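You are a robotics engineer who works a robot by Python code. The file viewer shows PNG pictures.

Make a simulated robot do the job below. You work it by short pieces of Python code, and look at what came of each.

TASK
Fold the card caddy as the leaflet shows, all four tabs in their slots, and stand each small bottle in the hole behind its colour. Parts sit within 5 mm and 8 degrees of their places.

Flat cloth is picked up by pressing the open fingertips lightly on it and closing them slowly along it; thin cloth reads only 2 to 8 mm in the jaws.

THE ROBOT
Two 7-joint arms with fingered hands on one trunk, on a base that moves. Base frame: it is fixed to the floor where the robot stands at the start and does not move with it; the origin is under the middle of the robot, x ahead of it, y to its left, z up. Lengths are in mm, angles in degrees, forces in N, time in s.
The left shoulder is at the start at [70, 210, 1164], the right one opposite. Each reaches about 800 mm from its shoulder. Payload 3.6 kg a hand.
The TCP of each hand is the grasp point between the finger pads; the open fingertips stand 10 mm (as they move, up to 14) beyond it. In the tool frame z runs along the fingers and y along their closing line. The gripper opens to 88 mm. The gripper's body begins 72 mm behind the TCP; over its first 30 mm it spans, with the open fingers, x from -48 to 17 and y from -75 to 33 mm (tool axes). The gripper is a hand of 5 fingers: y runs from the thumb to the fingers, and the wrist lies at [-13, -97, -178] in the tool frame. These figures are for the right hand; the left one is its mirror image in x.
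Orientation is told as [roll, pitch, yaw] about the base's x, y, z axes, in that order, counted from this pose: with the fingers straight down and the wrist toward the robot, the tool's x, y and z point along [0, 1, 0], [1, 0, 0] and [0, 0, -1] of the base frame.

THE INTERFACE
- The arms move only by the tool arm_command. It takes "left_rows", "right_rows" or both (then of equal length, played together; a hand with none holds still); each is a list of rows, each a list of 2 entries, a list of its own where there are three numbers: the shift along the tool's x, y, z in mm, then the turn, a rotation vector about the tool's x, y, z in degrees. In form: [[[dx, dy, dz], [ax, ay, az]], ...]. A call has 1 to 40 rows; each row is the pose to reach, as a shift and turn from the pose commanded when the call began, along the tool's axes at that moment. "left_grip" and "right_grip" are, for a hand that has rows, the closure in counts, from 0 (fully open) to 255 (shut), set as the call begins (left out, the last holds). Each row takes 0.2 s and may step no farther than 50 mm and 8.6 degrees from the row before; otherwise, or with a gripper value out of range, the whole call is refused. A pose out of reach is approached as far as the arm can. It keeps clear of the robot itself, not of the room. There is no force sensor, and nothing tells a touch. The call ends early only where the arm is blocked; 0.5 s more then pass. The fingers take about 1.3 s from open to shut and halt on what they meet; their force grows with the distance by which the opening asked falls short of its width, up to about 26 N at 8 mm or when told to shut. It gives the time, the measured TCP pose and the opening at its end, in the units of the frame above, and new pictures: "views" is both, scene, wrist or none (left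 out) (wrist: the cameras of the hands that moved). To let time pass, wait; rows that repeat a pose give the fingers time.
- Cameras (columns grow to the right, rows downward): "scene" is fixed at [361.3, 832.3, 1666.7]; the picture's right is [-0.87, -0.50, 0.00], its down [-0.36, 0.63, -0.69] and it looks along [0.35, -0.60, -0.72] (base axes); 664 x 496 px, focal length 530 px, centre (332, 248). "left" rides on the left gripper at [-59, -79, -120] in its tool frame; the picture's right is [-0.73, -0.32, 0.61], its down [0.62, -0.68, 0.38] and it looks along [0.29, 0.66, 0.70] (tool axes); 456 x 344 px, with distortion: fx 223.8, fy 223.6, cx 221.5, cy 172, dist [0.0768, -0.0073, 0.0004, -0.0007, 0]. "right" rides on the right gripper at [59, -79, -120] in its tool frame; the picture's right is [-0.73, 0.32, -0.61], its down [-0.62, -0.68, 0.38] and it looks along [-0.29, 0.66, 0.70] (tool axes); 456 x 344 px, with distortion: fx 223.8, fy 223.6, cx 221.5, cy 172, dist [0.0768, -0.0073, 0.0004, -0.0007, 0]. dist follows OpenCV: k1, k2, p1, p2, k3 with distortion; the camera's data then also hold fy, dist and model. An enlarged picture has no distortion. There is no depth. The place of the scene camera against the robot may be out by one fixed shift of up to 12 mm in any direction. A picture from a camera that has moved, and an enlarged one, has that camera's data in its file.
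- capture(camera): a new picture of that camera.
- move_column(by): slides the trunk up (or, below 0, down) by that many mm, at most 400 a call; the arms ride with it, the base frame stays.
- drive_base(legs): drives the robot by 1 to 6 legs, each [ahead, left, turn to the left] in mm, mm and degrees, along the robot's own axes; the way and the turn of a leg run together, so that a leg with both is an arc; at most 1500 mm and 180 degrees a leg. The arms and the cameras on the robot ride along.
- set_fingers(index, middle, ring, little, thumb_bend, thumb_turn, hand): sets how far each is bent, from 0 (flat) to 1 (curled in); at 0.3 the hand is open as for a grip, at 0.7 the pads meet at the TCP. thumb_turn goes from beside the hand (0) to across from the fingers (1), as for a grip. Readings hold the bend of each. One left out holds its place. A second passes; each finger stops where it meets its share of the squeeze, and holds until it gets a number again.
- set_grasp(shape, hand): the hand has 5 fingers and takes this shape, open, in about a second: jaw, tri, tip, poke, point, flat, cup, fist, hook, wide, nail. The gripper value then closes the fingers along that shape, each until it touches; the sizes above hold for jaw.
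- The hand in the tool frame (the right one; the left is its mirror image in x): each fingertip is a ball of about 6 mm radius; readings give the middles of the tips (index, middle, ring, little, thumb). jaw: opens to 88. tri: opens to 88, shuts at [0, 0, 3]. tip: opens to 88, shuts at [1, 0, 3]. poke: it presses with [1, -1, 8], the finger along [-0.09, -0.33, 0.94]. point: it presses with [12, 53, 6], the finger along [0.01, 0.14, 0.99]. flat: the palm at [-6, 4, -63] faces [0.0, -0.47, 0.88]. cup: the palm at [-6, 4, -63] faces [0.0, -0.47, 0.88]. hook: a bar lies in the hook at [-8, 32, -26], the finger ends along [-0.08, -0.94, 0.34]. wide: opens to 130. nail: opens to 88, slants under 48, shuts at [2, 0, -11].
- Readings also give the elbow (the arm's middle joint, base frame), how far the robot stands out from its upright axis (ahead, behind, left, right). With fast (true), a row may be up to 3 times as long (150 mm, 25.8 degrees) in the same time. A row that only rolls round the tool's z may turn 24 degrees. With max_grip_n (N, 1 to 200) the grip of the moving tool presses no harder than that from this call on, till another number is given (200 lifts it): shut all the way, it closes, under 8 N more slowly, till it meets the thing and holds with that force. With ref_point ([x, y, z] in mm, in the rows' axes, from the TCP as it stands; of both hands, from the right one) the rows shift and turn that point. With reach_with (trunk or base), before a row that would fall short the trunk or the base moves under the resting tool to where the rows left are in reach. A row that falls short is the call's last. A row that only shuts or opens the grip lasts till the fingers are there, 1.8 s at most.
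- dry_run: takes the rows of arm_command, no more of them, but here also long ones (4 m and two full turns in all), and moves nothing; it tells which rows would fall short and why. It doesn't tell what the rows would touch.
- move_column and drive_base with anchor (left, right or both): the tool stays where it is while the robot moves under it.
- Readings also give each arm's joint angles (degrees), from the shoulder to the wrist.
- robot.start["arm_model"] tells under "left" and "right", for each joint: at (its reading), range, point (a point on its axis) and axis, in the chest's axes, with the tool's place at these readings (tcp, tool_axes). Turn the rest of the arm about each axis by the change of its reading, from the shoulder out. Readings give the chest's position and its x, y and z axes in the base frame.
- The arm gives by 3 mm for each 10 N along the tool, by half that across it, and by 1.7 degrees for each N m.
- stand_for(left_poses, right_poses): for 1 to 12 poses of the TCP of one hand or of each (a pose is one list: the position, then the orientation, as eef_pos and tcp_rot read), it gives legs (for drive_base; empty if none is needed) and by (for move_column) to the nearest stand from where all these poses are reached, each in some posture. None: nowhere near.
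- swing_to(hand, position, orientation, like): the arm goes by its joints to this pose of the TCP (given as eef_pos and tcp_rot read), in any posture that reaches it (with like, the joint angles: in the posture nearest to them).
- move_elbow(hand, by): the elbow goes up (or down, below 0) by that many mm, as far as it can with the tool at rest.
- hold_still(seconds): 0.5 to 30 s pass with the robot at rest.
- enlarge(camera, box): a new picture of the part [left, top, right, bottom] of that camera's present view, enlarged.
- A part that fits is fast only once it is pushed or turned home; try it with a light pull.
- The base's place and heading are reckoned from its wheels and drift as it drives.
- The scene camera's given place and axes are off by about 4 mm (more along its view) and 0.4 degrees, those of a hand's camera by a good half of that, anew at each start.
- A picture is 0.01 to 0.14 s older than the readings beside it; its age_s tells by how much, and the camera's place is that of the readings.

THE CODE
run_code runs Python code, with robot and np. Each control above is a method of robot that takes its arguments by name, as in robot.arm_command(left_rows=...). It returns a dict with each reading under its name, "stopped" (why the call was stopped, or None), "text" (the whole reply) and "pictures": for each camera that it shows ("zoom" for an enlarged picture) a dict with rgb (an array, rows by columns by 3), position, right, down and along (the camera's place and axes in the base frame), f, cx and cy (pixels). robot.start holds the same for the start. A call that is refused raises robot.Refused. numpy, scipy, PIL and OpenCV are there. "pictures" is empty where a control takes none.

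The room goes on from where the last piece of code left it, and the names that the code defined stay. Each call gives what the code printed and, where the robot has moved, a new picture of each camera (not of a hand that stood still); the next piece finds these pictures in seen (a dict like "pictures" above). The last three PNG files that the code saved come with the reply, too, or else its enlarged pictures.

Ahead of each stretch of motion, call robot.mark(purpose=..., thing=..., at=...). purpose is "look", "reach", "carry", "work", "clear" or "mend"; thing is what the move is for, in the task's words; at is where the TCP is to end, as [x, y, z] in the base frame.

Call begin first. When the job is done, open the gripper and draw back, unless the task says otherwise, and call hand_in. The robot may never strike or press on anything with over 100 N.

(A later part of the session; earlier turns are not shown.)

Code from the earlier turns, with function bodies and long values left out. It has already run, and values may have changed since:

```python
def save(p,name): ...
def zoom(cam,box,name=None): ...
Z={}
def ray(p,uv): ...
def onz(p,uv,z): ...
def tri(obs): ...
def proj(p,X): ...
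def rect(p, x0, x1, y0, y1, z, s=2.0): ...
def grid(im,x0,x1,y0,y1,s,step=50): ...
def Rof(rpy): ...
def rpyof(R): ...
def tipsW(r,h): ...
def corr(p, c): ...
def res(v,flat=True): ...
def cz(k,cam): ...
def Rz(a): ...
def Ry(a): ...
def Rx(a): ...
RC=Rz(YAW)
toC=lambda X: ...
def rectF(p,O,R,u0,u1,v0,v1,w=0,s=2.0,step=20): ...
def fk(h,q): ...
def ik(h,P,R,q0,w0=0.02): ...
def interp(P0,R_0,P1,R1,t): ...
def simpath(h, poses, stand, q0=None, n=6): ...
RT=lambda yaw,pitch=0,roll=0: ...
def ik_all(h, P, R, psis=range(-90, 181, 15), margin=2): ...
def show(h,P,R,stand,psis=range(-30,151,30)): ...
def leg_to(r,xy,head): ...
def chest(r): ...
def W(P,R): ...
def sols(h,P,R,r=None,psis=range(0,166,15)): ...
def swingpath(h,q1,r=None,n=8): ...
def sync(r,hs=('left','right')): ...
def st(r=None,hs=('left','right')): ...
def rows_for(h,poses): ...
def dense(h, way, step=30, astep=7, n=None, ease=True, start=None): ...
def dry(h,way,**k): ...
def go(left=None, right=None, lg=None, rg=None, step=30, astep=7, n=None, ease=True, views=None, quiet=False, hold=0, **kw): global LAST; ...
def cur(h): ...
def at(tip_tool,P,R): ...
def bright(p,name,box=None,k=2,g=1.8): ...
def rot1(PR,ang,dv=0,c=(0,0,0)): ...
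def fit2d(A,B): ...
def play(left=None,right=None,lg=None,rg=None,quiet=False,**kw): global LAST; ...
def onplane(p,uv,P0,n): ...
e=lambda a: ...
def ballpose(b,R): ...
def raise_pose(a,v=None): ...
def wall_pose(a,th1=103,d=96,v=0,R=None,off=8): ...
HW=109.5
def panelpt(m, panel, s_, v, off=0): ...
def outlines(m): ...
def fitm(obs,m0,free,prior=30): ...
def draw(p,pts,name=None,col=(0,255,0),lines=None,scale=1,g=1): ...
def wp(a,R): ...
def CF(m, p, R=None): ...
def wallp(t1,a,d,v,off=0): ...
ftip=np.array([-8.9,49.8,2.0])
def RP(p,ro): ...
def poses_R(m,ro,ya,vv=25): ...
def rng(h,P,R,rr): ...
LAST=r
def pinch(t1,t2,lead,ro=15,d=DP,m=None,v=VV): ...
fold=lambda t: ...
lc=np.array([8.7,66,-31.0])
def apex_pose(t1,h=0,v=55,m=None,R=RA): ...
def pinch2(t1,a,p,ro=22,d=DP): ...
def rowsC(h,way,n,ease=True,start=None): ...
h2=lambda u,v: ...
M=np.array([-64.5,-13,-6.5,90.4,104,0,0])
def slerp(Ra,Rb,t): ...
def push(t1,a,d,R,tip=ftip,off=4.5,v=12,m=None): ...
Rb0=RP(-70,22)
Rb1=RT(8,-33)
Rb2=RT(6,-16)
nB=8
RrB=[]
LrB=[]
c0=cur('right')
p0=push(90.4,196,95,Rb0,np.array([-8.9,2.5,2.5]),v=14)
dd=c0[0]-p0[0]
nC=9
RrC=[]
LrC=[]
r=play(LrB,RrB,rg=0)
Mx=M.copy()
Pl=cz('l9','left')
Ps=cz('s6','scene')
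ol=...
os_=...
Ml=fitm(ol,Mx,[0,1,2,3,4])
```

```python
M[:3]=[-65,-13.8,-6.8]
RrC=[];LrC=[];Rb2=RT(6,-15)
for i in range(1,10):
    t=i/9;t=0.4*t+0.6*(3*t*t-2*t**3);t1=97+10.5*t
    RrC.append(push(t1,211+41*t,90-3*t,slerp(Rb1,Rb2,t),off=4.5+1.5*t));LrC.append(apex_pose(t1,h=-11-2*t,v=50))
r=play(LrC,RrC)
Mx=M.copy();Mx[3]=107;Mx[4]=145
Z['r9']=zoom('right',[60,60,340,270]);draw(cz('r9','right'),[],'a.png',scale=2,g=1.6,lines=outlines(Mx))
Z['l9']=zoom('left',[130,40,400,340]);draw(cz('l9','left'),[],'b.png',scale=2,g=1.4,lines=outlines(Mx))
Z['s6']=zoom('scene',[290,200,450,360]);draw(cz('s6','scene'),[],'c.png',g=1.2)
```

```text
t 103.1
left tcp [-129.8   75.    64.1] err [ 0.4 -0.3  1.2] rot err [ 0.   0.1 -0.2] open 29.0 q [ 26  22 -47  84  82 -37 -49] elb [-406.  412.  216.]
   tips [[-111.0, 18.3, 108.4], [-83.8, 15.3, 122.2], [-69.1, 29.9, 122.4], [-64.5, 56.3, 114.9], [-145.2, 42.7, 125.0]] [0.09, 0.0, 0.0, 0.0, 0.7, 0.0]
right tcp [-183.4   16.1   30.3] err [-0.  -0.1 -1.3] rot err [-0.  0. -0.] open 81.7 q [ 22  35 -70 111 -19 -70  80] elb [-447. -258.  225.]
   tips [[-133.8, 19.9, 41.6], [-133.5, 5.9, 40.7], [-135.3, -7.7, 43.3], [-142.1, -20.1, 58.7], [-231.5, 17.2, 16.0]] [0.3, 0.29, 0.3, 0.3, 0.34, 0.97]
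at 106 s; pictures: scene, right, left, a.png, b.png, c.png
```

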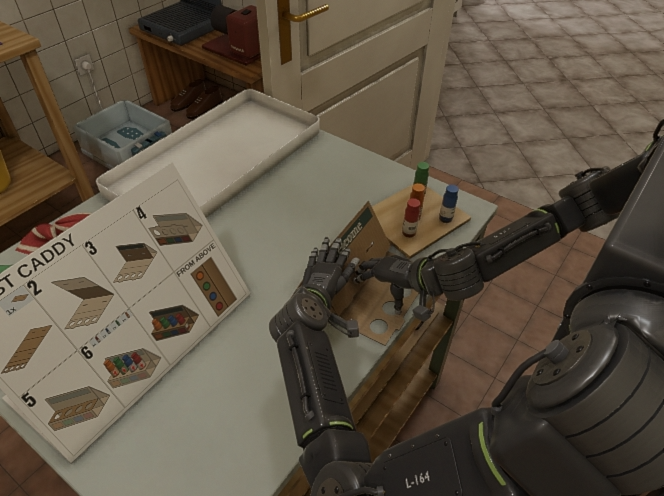

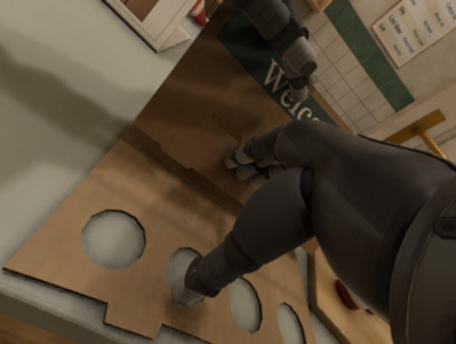

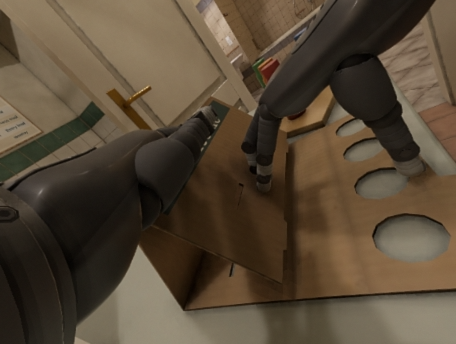

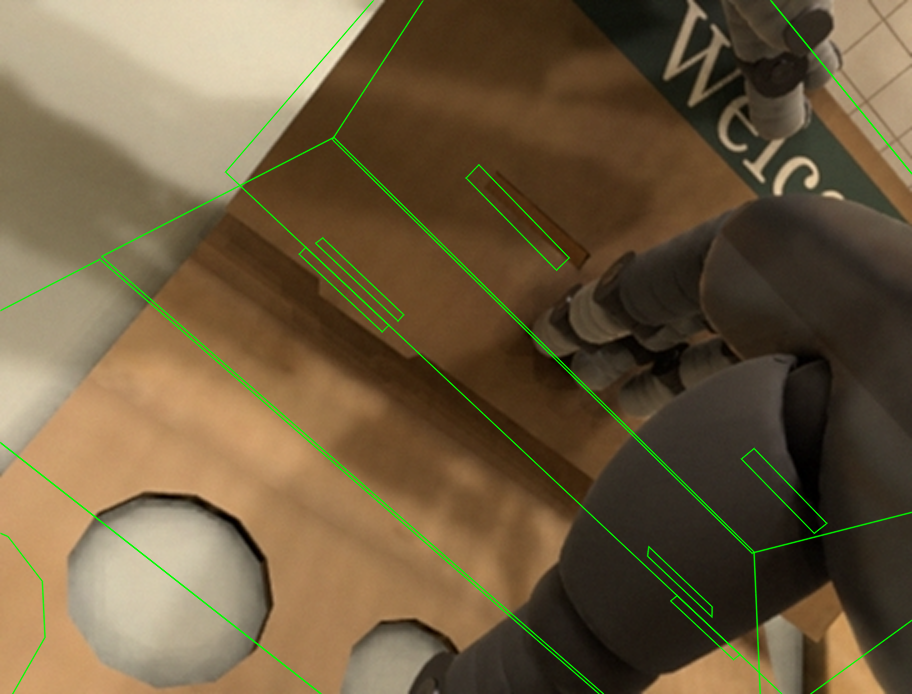

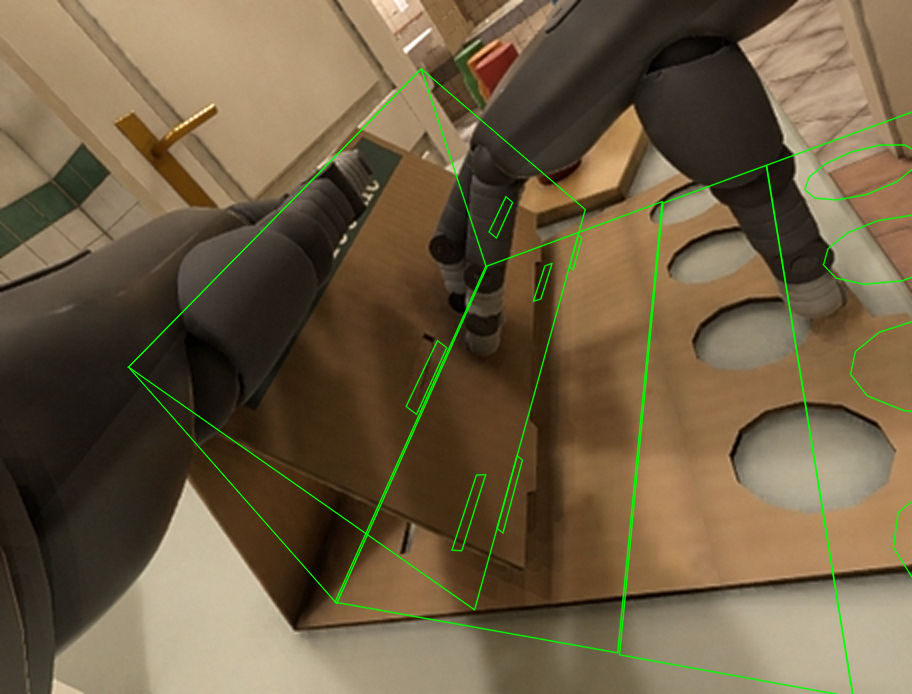

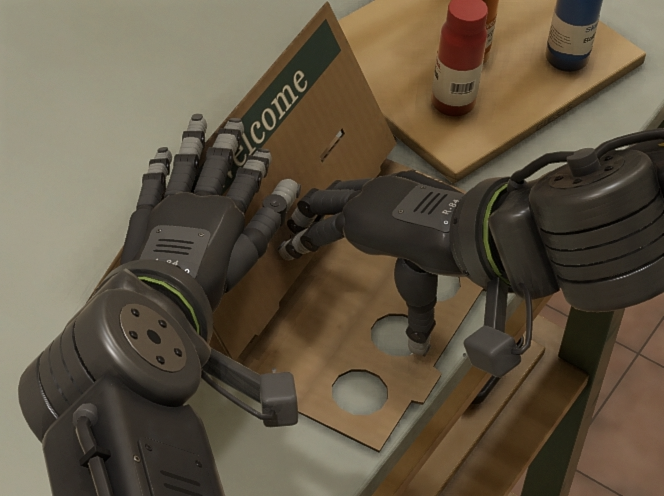

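```python
Pl=cz('l9','left');Ps=cz('s6','scene');Pr=cz('r9','right')
ol=[(Pl,h2(524,567),'wall',117.5,HW,1),(Pl,h2(295,629),'base',0,HW),(Pl,h2(812,456),'shelf',28.3,78,-1),(Pl,h2(750,333),'shelf',28.3,26,-1),(Pl,h2(405,553),'base',50.5,85.5,-1),(Pl,h2(363,131),'back',130.5,-HW),(Pl,h2(536,491),'wall',120,84,1)]
os_=[(Ps,(328,3),'back',130.5,-HW),(Ps,(395,144),'wall',117.5,-HW,1),(Ps,(333,145),'wall',74.8,-51.7,1),(Ps,(399,336),'shelf',28.3,26,-1),(Ps,(360,392),'shelf',28.3,78,-1),(Ps,(379,448),'shelf',58,HW,-1),(Ps,(238,359),'wall',117.5,HW,1)]
orr=[(Pr,h2(168,588),'shelf',28.3,78,-1),(Pr,h2(227,211),'wall',117.5,HW,1),(Pr,h2(318,293),'wall',120,84,1),(Pr,h2(408,358),'wall',120,56,1),(Pr,h2(537,222),'wall',74.8,51.7,1)]
m0=[-40,0,0,115,120,0,0]
Ml=fitm(ol,m0,[0,1,2,3,4]);Ms=fitm(os_,m0,[0,1,2,3,4]);Mh=fitm(ol+orr,m0,[0,1,2,3,4])
draw(Pl,[],'b.png',scale=2,g=1.4,lines=outlines(Mh));draw(Ps,[],'c.png',g=1.2,lines=outlines(Ms));draw(Pr,[],'a.png',scale=2,g=1.6,lines=outlines(Mh));
```

```text
fit [-23.   -4.3   4.9 113.7 126.    0.    0. ] max px 2.2
fit [-25.   -2.4   5.4 113.6 125.7   0.    0. ] max px 1.8
fit [-24.1  -3.8   4.9 113.5 126.4   0.    0. ] max px 4.0
at 106 s; pictures: b.png, c.png, a.png
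```

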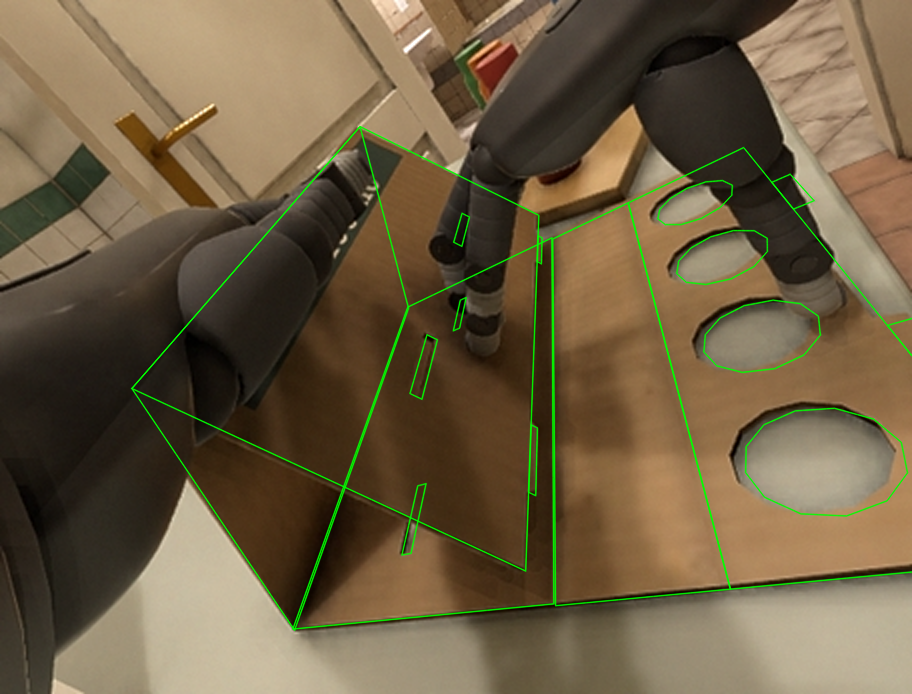

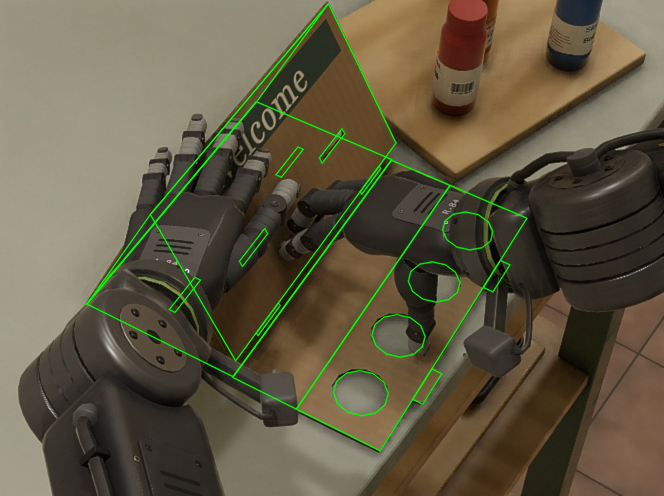

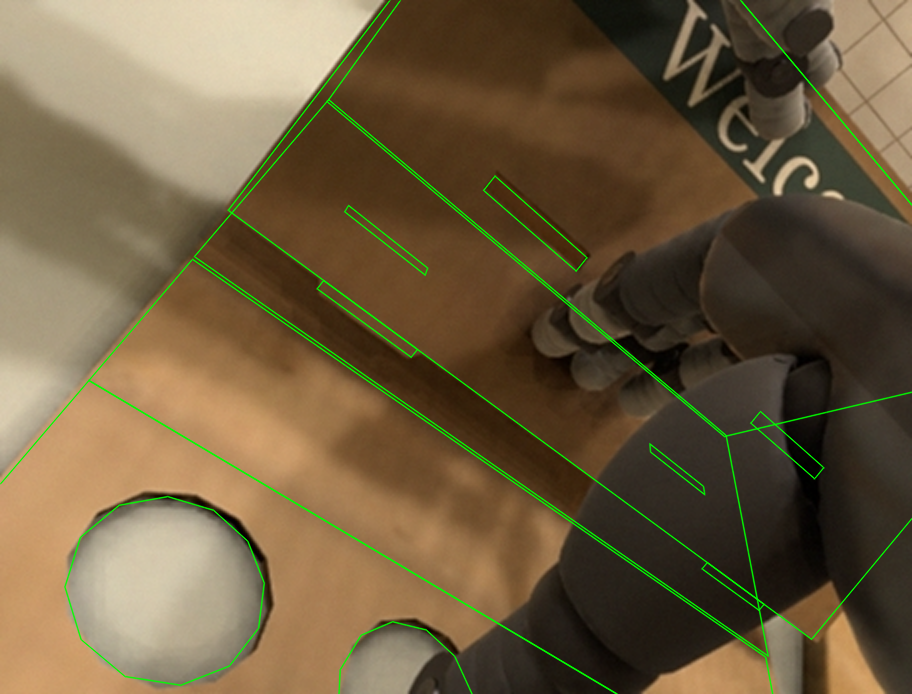

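```python
M=Mh.copy()
def inv(m,P,R=None):
    p=Rz(-m[2])@(np.array(P)-[m[0],m[1],-1]);return p if R is None else (p,Rz(-m[2])@R)
def tips_jaw(o):
    x=np.clip(o/88,0,1);zz=4*np.sin(np.pi*x)
    return np.array([-8.9,6+43.8*x,2.8-0.5*x+zz]),np.array([0,-6.5-43*x,3-2*x+zz*0.8])
c0=inv(M,*cur('right'));f0=c0[0]+c0[1]@tips_jaw(88)[0];print(f0,c0[0]+c0[1]@tips_jaw(88)[1],rpyof(c0[1]))
o1=39;ft,tt_=tips_jaw(o1)
def span_pose(f,o,thumb_w,yaw=2):
    ft,tt_=tips_jaw(o);d=ft-tt_;L=np.hypot(d[1],d[2]);p=-np.degrees(np.arcsin((f[2]-thumb_w)/L)+np.arctan2(d[2],d[1]))
    return at(ft,f,RT(yaw,p))
f1_=f0+[0,0,-3]
tgt=span_pose(f1_,o1,8-5);print(rpyof(tgt[1]),tgt[0]+tgt[1]@tt_)
rows=[]
for i in range(1,8):
    o=88-(88-o1)*np.clip((i*0.2-0.1)/0.72,0,1);t=i/7;t=0.5*t+0.5*np.sin(t*np.pi/2)
    rows.append(CF(M,*at(tips_jaw(o)[0],f0+(f1_-f0)*t*t,slerp(c0[1],tgt[1],t))))
    print(np.round(inv(M,rows[-1][0]+rows[-1][1]@tips_jaw(o)[1])),end=' ')
print(robot.dry_run(right_rows=rows_for('right',[W(*x) for x in rows]))['text'])
```

```text
[-109.39   19.82   43.28] [-204.28   38.23   18.84] [  0.   -15.    -5.69]
[  0.  -48.4   2. ] [-144.45   27.5     3.  ]
[-195.   35.   11.] [-180.   33.    8.] [-165.   31.    8.] [-152.   29.   11.] [-148.   29.    8.] [-146.   28.    5.] [-144.   28.    3.] every row is in reach
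right fingertips at the last pose, as now bent (base frame): [[666.0, 220.0, 882.0], [668.0, 206.0, 883.0], [665.0, 192.0, 885.0], [652.0, 179.0, 894.0], [600.0, 215.0, 810.0]]
at 107 s; pictures: scene
```

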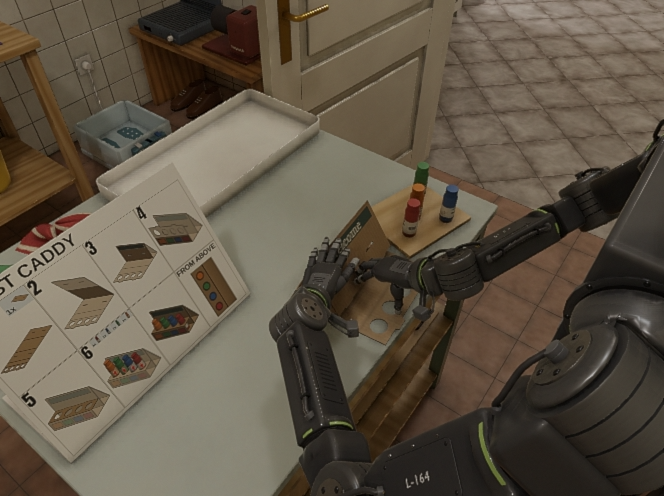

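```python
o1=41;rows=[];tw=[19,19,19,17,13,8,4.5,3];y0=rpyof(c0[1])[2]
for i in range(1,9):
    o=88-(88-o1)*np.clip((i*0.2-0.1)/0.70,0,1);t=i/8
    P,R=span_pose(f0+(f1_-f0)*t*t,o,tw[i-1],y0+(2-y0)*t);rows.append(CF(M,P,R));print(np.round(rpyof(R)[1],1),end=' ')
robot.mark(purpose='mend',thing='front panel, held by the thumb against sliding',at=W(*rows[-1])[0].tolist())
L1=cur('left');Lp=(L1[0]+[0,0,-3],L1[1])
r=play([L1]*5+[interp(*L1,*Lp,t) for t in (.4,.8,1)],rows,rg=round(255*(1-o1/88)))
print([np.round(inv(M,toC(x)),1) for x in tipsW(r,'right')])
Z['r9']=zoom('right',[60,60,340,300]);draw(cz('r9','right'),[],'a.png',scale=2,g=1.6,lines=outlines(M))
Z['l9']=zoom('left',[130,60,456,340]);draw(cz('l9','left'),[],'b.png',scale=2,g=1.4,lines=outlines(M))
Z['s6']=zoom('scene',[290,200,450,360]);draw(cz('s6','scene'),[],'c.png',g=1.2,lines=outlines(Ms))
```

```text
-16.0 -18.7 -22.4 -30.2 -34.7 -40.8 -44.9 -46.2 t 109.6
left tcp [-131.    75.7   61.1] err [-0.9  0.3  1.2] rot err [ 0.  -0.1 -0.2] open 29.0 q [ 25  22 -47  83  82 -37 -50] elb [-408.  410.  214.]
   tips [[-112.4, 19.0, 105.5], [-88.2, 15.4, 115.0], [-70.2, 30.1, 123.5], [-65.9, 56.9, 112.2], [-146.7, 43.4, 121.9]] [0.09, 0.0, 0.0, 0.0, 0.7, 0.0]
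right tcp [-159.4   11.4   24.3] err [-0.7 -1.3 -0.5] rot err [ 0.1  0.3 -0. ] open 40.1 q [ 16  34 -74  95 -70 -57 112] elb [-478. -254.  212.]
   tips [[-138.2, 17.2, 41.8], [-137.7, 5.3, 41.5], [-137.5, -9.3, 43.8], [-143.4, -22.5, 53.0], [-173.9, 9.5, 6.2]] [0.5, 0.51, 0.52, 0.51, 0.53, 1.0]
[array([-111.8,   30.6,   42.8]), array([-112.3,   18.8,   42.5]), array([-113.4,    4.2,   44.8]), array([-120.4,   -8.4,   54. ]), array([-148.1,   26.1,    7.2])]
at 110 s; pictures: scene, right, a.png, b.png, c.png
```

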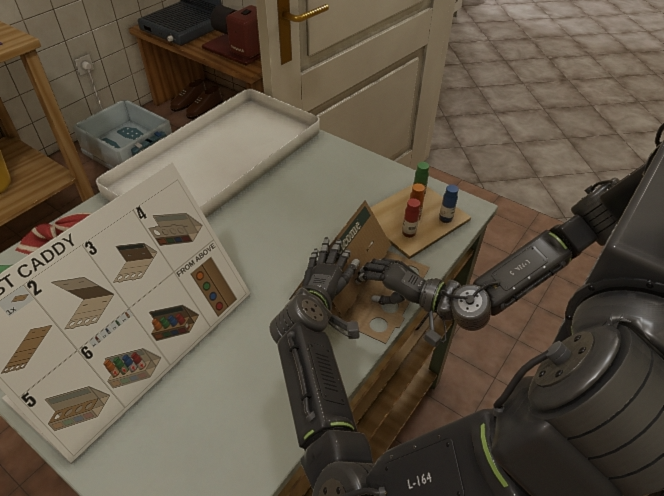

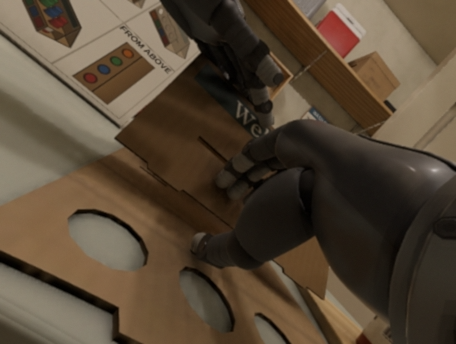

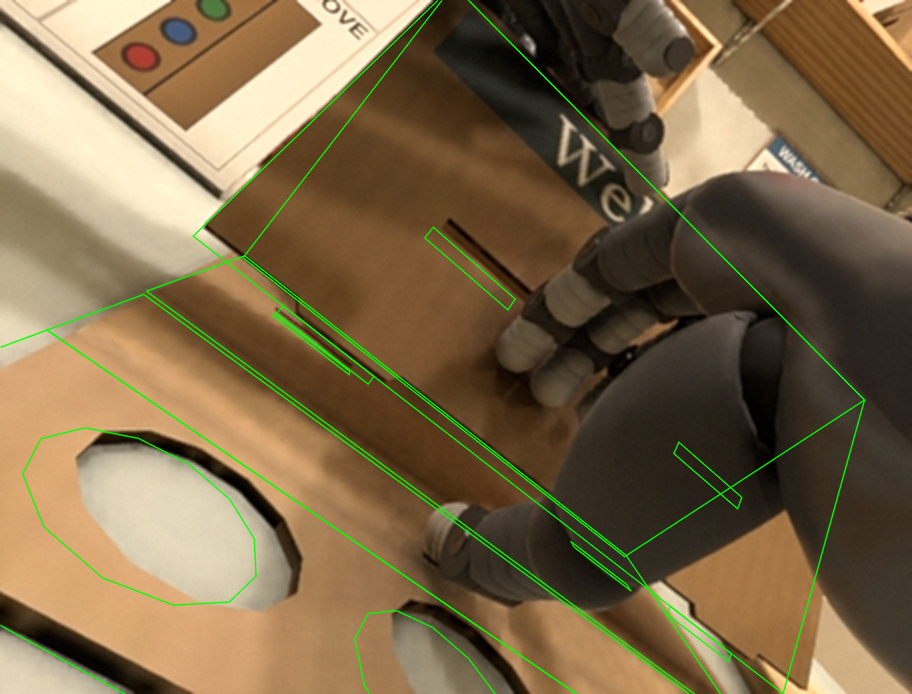

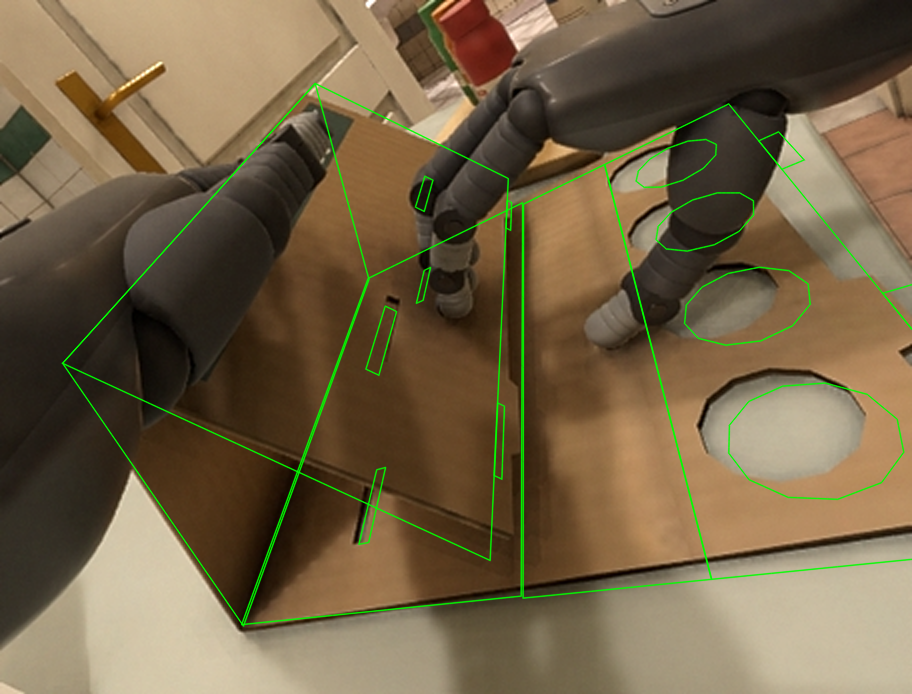

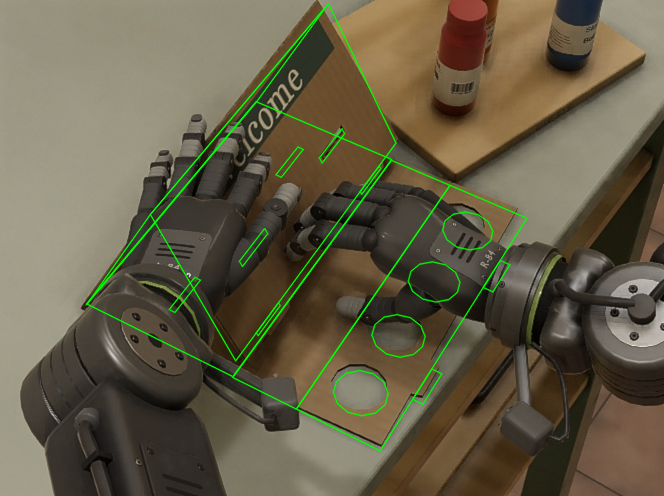

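```python
Pl=cz('l9','left');Ps=cz('s6','scene');Pr=cz('r9','right')
ol=[(Pl,h2(513,539),'wall',117.5,HW,1),(Pl,h2(243,628),'base',0,HW),(Pl,h2(782,424),'shelf',28.3,78,-1),(Pl,h2(357,543),'base',50.5,85.5,-1),(Pl,h2(309,97),'back',130.5,-HW),(Pl,h2(520,453),'wall',120,84,1),(Pl,h2(394,298),'wall',74.8,36,1)]
orr=[(Pr,h2(205,228),'wall',117.5,HW,1),(Pr,h2(296,311),'wall',120,84,1),(Pr,h2(386,381),'wall',120,56,1),(Pr,h2(447,223),'wall',74.8,67.5,1)]
Ml=fitm(ol,M,[0,1,2,3,4]);Mh=fitm(ol+orr,M,[0,1,2,3,4])
M=Mh.copy();print([np.round(inv(M,toC(x)),1) for x in tipsW(LAST,'right')]);print([np.round(inv(M,toC(x)),1) for x in tipsW(LAST,'left')])
print('lc',inv(M,cur('left')[0]+cur('left')[1]@lc),'apex',130.5*e(M[3]))
draw(Pl,[],'b.png',scale=2,g=1.4,lines=outlines(Mh));
Z['r8']=zoom('right',[170,210,280,290]);draw(cz('r8','right'),tipsW(LAST,'right'),'a.png',scale=2,g=1.6);
```

```text
fit [-18.5  -2.    6.8 114.8 120.9   0.    0. ] max px 2.8
fit [-18.8  -2.    6.6 114.5 120.6   0.    0. ] max px 2.9
[array([-116.4,   32.8,   42.8]), array([-117.3,   21. ,   42.5]), array([-118.8,    6.5,   44.8]), array([-126.1,   -5.9,   54. ]), array([-152.8,   29.4,    7.2])]
[array([-90.6,  31.6, 106.5]), array([-66.9,  25.3, 116. ]), array([-47.3,  37.8, 124.5]), array([-40.1,  63.9, 113.2]), array([-121.8,   59.9,  122.9])]
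lc [-73.84  51.36 116.96] apex [-54.05   0.   118.78]
at 110 s; pictures: b.png, a.png
```

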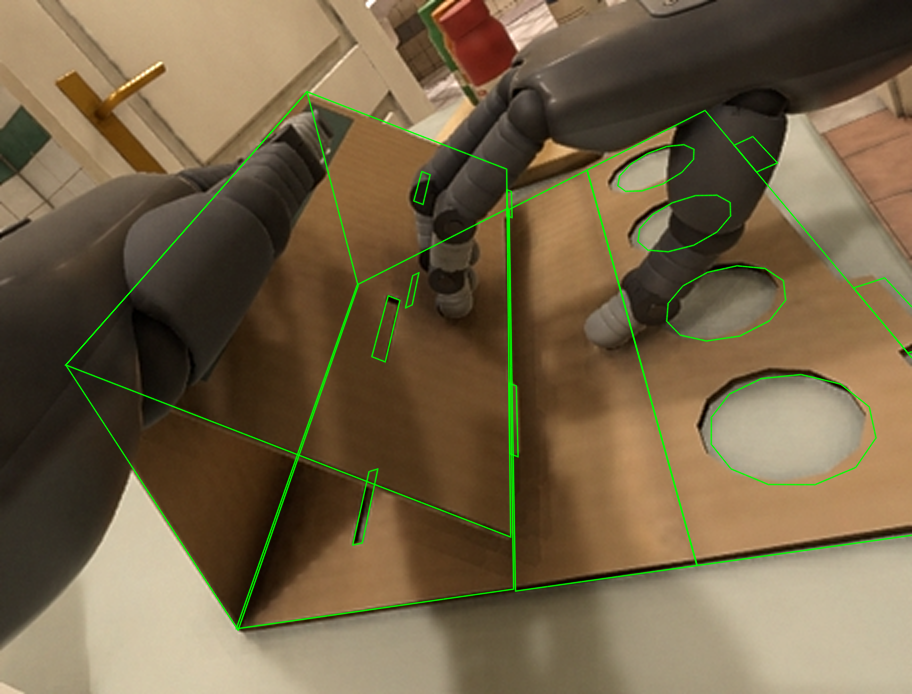

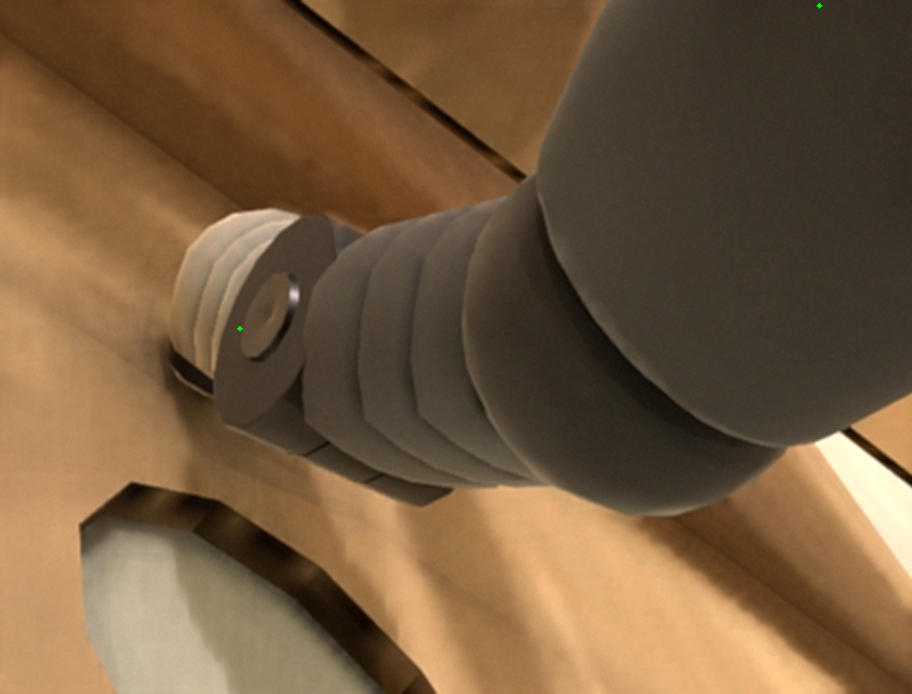

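```python
c0=inv(M,*cur('right'));ft,tt_=tips_jaw(o1);fa=c0[0]+c0[1]@ft;ta=c0[0]+c0[1]@tt_;print(fa,ta)
robot.mark(purpose='work',thing='wall of the card caddy, toward its slots',at=W(*CF(M,(-103,22,18),np.eye(3)))[0].tolist())
pr=CF(M,c0[0]+[0,0,-6],c0[1])
r=go(right=[pr],n=2)
print([np.round(inv(M,toC(x)),1) for x in tipsW(r,'right')])
def thumb_pose(tp,o,fw,yaw=1):
    ft,tt_=tips_jaw(o);d=ft-tt_;L=np.hypot(d[1],d[2]);p=-np.degrees(np.arcsin((fw-tp[2])/L)+np.arctan2(d[2],d[1]))
    return at(tt_,tp,RT(yaw,p))
ta=ta+[0,0,-6];fw0=fa[2]-6
o2=74;rows=[]
for i in range(1,6):
    o=o1+(o2-o1)*np.clip((i*0.2-0.1)/0.5,0,1);t=(o-o1)/(o2-o1)
    P,R=thumb_pose(ta,o,fw0-7*t,yaw=0.4);rows.append(CF(M,P,R));print(np.round(rpyof(R)[1],1),np.round(P+R@tips_jaw(o)[0],1))
```

```text
[-114.3    21.97   40.28] [-151.94   30.71    3.  ]
t 110.7 rows 2
right tcp [-162.3   11.8   23.6] err [-3.6 -0.9  4.8] rot err [ 0.2  0.3 -0.1] open 38.9 q [ 15  34 -74  94 -70 -57 112] elb [-478. -251.  211.]
   tips [[-142.1, 19.1, 40.4], [-140.5, 5.7, 40.8], [-140.3, -8.9, 43.1], [-146.2, -22.1, 52.3], [-176.3, 10.4, 6.8]] [0.51, 0.51, 0.52, 0.51, 0.55, 1.0]
[array([-120. ,   35.2,   41.4]), array([-120.1,   21.7,   41.8]), array([-121.6,    7.2,   44.1]), array([-129. ,   -5.3,   53.3]), array([-155. ,   30.5,    7.8])]
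-38.5 [-104.5   22.1   32.9]
-28.3 [-87.4  22.3  30.1]
-21.7 [-71.9  22.4  27.3]
-21.7 [-71.9  22.4  27.3]
-21.7 [-71.9  22.4  27.3]
at 111 s; pictures: scene
```

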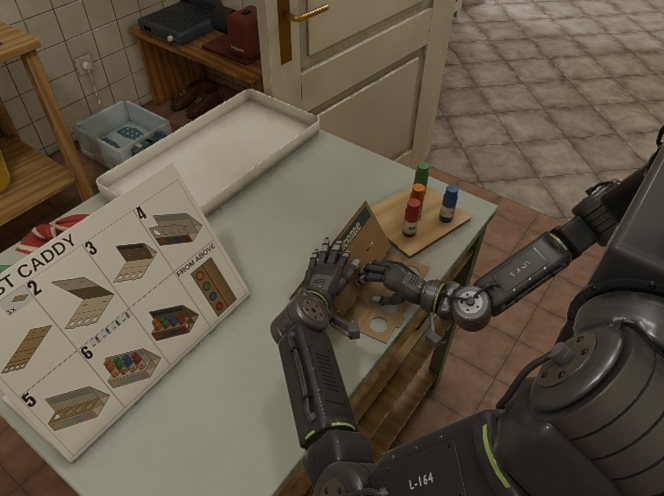

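```python
st(LAST,('left',));print(toC(LAST['chest position']),LAST['chest axes'])
Z['l9']=zoom('left',[130,60,456,340]);draw(cz('l9','left'),[],'b.png',scale=2,g=1.4,lines=outlines(M))
Z['s6']=zoom('scene',[350,240,490,360]);draw(cz('s6','scene'),[],'c.png',g=1.4)
```

```text
left tcp [-131.1   73.6   60.7] err [-1.  -1.8  0.8] rot err [ 0.1 -0.2 -0.1] open 29.0 q [ 25  22 -47  83  82 -37 -50] elb [-407.  411.  214.]
   tips [[-112.5, 16.8, 105.1], [-88.2, 13.2, 114.6], [-70.6, 28.2, 123.4], [-66.1, 54.8, 111.9], [-146.8, 41.2, 121.5]] [0.09, 0.0, 0.0, 0.0, 0.7, 0.0]
[-625.37  107.02  470.3 ] [[0.992, -0.1261, 0.0008], [0.1261, 0.992, 0.0001], [-0.0008, 0.0, 1.0]]
at 111 s; pictures: b.png, c.png
```

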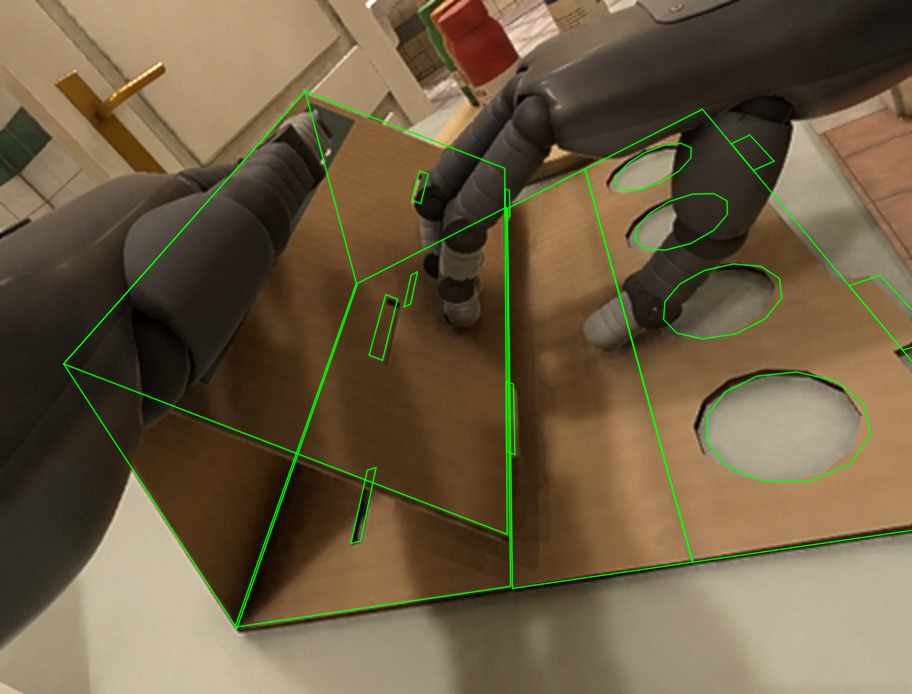

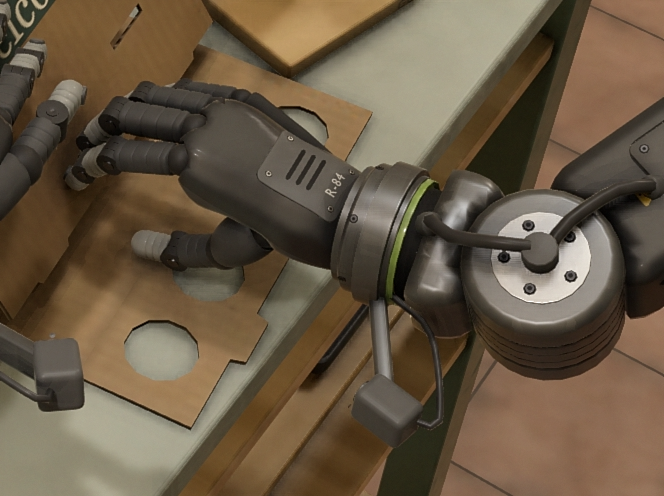

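```python
ta2=ta+[0,0,1.5];rows=[]
for o,p in zip((47.6,61,74,74,74),(-40.5,-33,-25.5,-21,-20.5)):
    P,R=at(tips_jaw(o)[1],ta2,RT(0.4,p));rows.append(CF(M,P,R));print(np.round(P+R@tips_jaw(o)[0],1))
L1=cur('left');Lp=(L1[0]+[2,0,0],L1[1])
r=play([interp(*L1,*Lp,t) for t in (.2,.5,.8,1,1)],rows,rg=round(255*(1-74/88)))
print([np.round(inv(M,toC(x)),1) for x in tipsW(r,'right')])
Mx=M.copy();Mx[4]=144
Z['r9']=zoom('right',[60,60,340,300]);draw(cz('r9','right'),[],'a.png',scale=2,g=1.6,lines=outlines(Mx))
Z['l9']=zoom('left',[130,60,456,340]);draw(cz('l9','left'),[],'b.png',scale=2,g=1.4,lines=outlines(Mx))
```

```text
[-105.8   22.1   36. ]
[-90.1  22.2  36.8]
[-74.1  22.4  34. ]
[-71.6  22.4  27.8]
[-71.3  22.4  27.1]
t 112.3
left tcp [-127.6   75.5   63.9] err [0.5 0.1 4. ] rot err [ 0.1 -0.2 -0.3] open 29.0 q [ 26  22 -47  83  82 -37 -50] elb [-404.  411.  213.]
   tips [[-109.2, 18.7, 108.3], [-85.0, 15.0, 117.8], [-67.2, 29.7, 126.9], [-61.5, 56.6, 116.3], [-143.4, 43.2, 124.7]] [0.09, 0.0, 0.0, 0.0, 0.7, 0.0]
right tcp [-132.6   15.6   18.3] err [ 1.9 -0.1  3.2] rot err [ 0.3  0.5 -0.1] open 52.4 q [ 27  35 -72 100 -21 -55  81] elb [-427. -260.  234.]
   tips [[-95.7, 24.8, 26.9], [-93.0, 11.7, 29.2], [-90.2, -2.3, 32.7], [-93.0, -16.1, 45.9], [-153.0, 13.5, 7.6]] [0.39, 0.4, 0.36, 0.37, 0.58, 1.0]
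[array([-73.3,  35.5,  27.9]), array([-72.1,  22.1,  30.2]), array([-71. ,   7.9,  33.7]), array([-75.4,  -5.5,  46.9]), array([-131.5,   30.9,    8.6])]
at 113 s; pictures: scene, right, left, a.png, b.png
```

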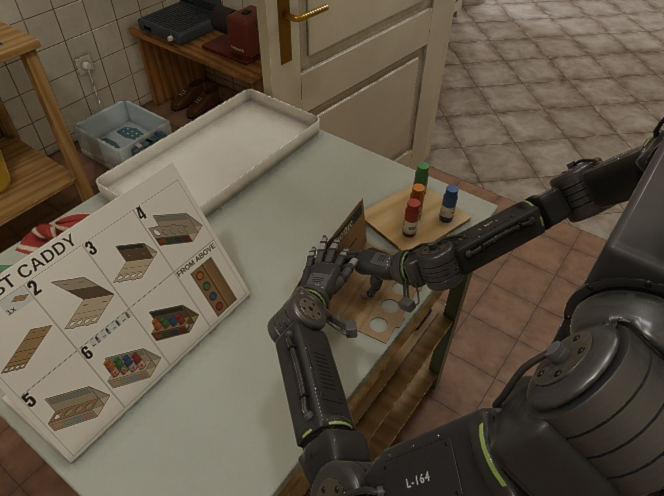

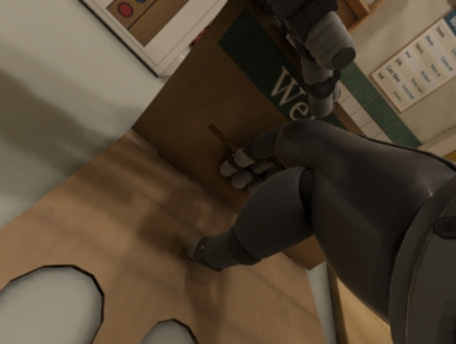

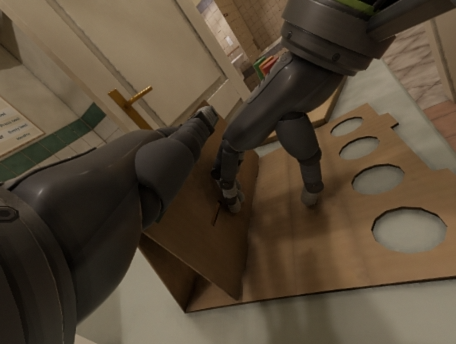

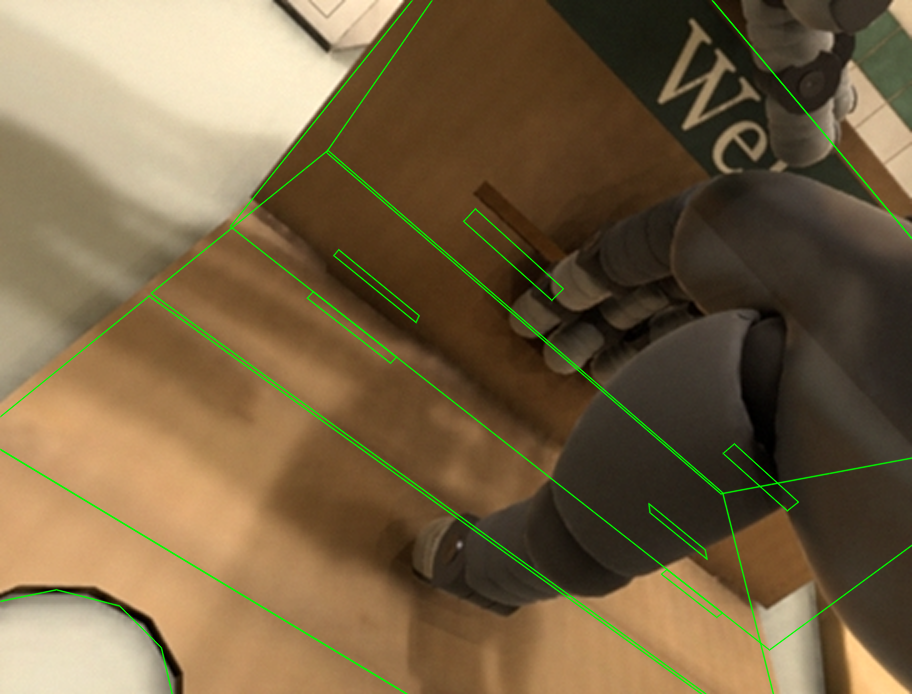

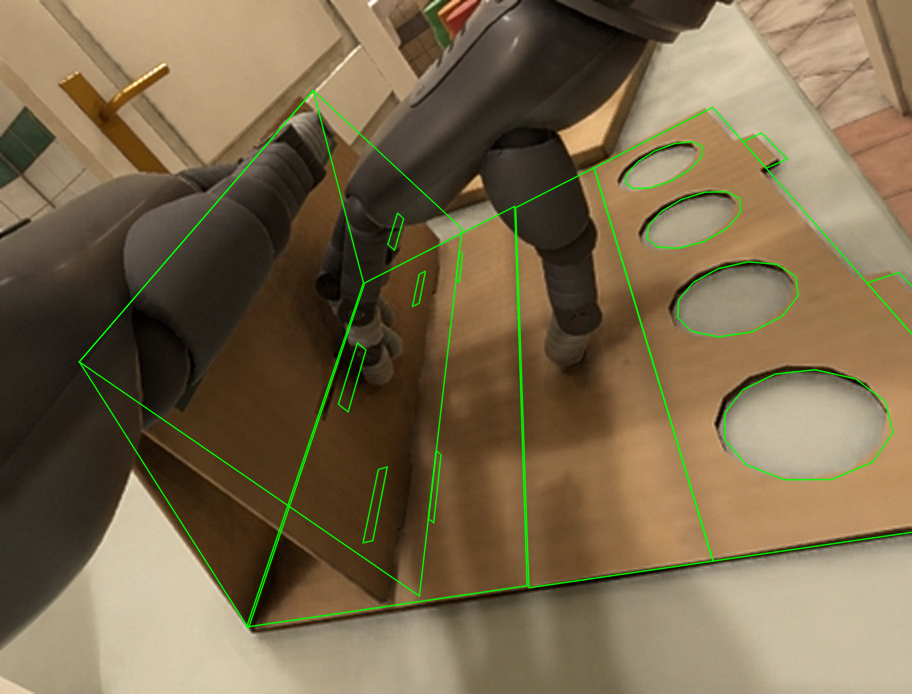

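```python
Z['l9']=zoom('left',[150,220,290,330]);Z['r9']=zoom('right',[115,110,235,200]);Z['r10']=zoom('right',[260,230,360,305])
Pl=cz('l9','left');Pr=cz('r9','right')
draw(Pl,[],'a.png',scale=2,g=2);draw(Pr,[],'b.png',scale=2,g=2.2);draw(cz('r10','right'),[],'c.png',scale=2,g=2);
```

```text
at 113 s; pictures: a.png, b.png, c.png
```

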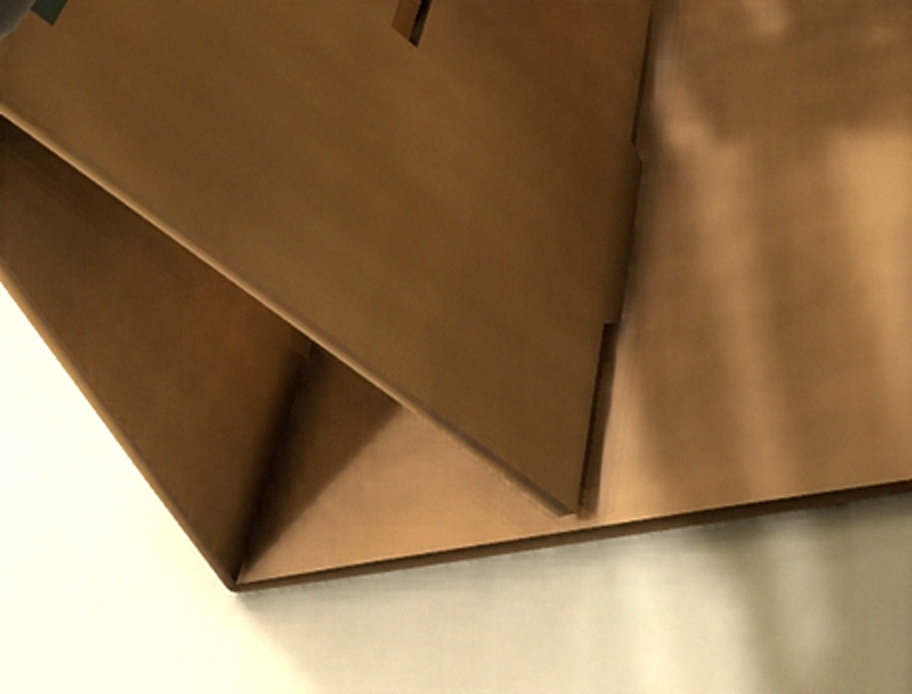

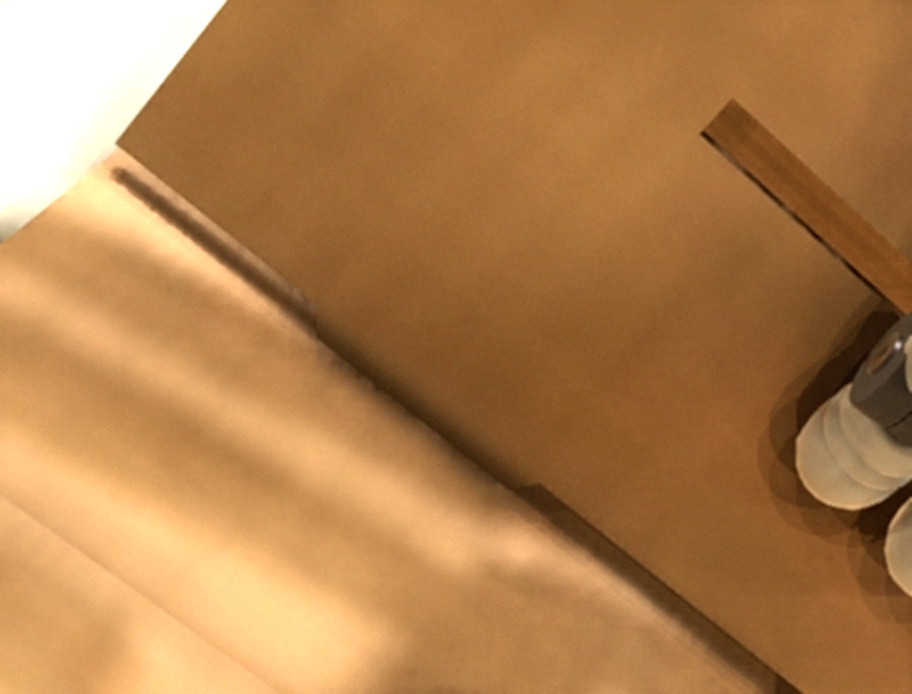

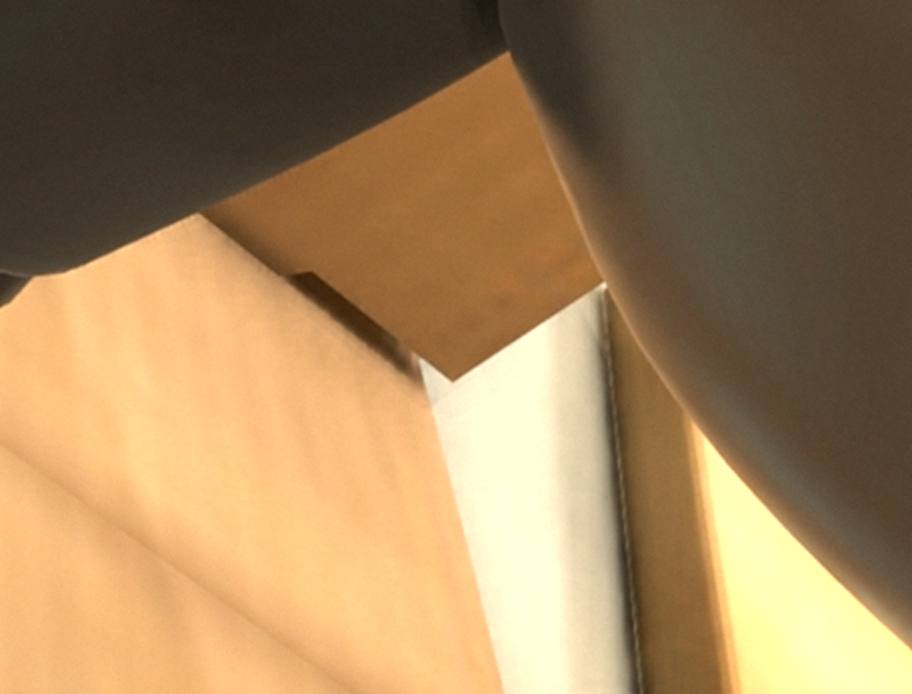

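```python
def oncard(p,uv,m,axis,val):
    o,d=ray(p,uv);o=inv(m,toC(o));d=Rz(-m[2])@(d@RC);return o+d*(val-o[axis])/d[axis]
for n,uv in [('c1 top',(240,581)),('edge',(912,480)),('edge mid',(600,528)),('tab L outer end',(621,321)),('tab L inner end',(641,160))]: print(n,oncard(Pl,h2(*uv),M,2,1))
v0=oncard(Pl,h2(600,528),M,2,1)[1]
for n,uv in [('wall outer',(577,512)),('wall inner',(562,516)),('wall up',(0,102)),('back inner',(0,255))]: print(n,oncard(Pl,h2(*uv),M,1,v0))
print('R cam',oncard(Pr,h2(316,336),M,2,1),oncard(Pr,h2(518,490),M,2,1),oncard(cz('r10','right'),h2(288,277),M,2,1))
print('crease3',oncard(Pr,h2(0,495),M,2,1),oncard(cz('r10','right'),h2(340,690),M,2,1),oncard(cz('r10','right'),h2(0,445),M,2,1))
```

```text
c1 top [ -5.92 110.92   1.  ]
edge [-107.89  110.34    1.  ]
edge mid [-67.64 110.7    1.  ]
tab L outer end [-66.13  83.42   1.  ]
tab L inner end [-65.35  57.04   1.  ]
wall outer [-66.96 110.7    4.78]
wall inner [-64.5  110.7    4.44]
wall up [-53.28 110.7   88.43]
back inner [-31.05 110.7   69.46]
R cam [-61.82  84.25   1.  ] [-60.53  56.38   1.  ] [-58.74 -88.98   1.  ]
crease3 [-110.38   96.21    1.  ] [-108.52  -83.12    1.  ] [-108.71  -36.79    1.  ]
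at 113 s; pictures: none, as the robot has not moved
```

```python
c0=inv(M,*cur('right'));L1=cur('left')
robot.mark(purpose='work',thing='wall tabs into the base slots',at=W(*CF(M,c0[0]+[4,0,0],c0[1]))[0].tolist())
r=go(right=[CF(M,c0[0]+[4,0,0],c0[1])],left=[(L1[0]+[0,0,1],L1[1])],rg=0,n=4)
print([np.round(inv(M,toC(x)),1) for x in tipsW(r,'right')])
def look3():
    Z['l9']=zoom('left',[150,220,290,330]);Z['r9']=zoom('right',[115,105,235,195]);Z['r10']=zoom('right',[260,230,360,305])
    draw(cz('l9','left'),[],'a.png',scale=2,g=2);draw(cz('r9','right'),[],'b.png',scale=2,g=2.2);draw(cz('r10','right'),[],'c.png',scale=2,g=2)
look3()
```

```text
t 114.5 rows 4
left tcp [-127.9   77.3   64.8] err [0.2 1.9 3.9] rot err [-0.1 -0.3 -0. ] open 29.0 q [ 26  22 -47  83  83 -37 -50] elb [-404.  411.  213.]
   tips [[-109.3, 20.7, 109.4], [-85.0, 17.2, 119.0], [-67.3, 31.9, 128.1], [-61.6, 59.5, 118.3], [-143.6, 45.1, 125.7]] [0.09, 0.0, 0.0, 0.0, 0.7, 0.0]
right tcp [-135.5   16.1   19. ] err [-4.9 -0.   3.9] rot err [ 0.2  1.2 -0.1] open 86.0 q [ 27  35 -72 100 -20 -55  80] elb [-423. -261.  237.]
   tips [[-88.3, 26.5, 33.4], [-84.8, 13.9, 33.4], [-86.3, -1.2, 35.7], [-91.3, -15.1, 50.5], [-193.1, 8.8, 2.3]] [0.3, 0.28, 0.3, 0.3, 0.1, 0.97]
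[array([-65.7,  36.4,  34.4]), array([-63.8,  23.4,  34.4]), array([-67. ,   8.5,  36.7]), array([-73.5,  -4.7,  51.5]), array([-171.9,   30.8,    3.3])]
at 114 s; pictures: scene, right, a.png, b.png, c.png
```

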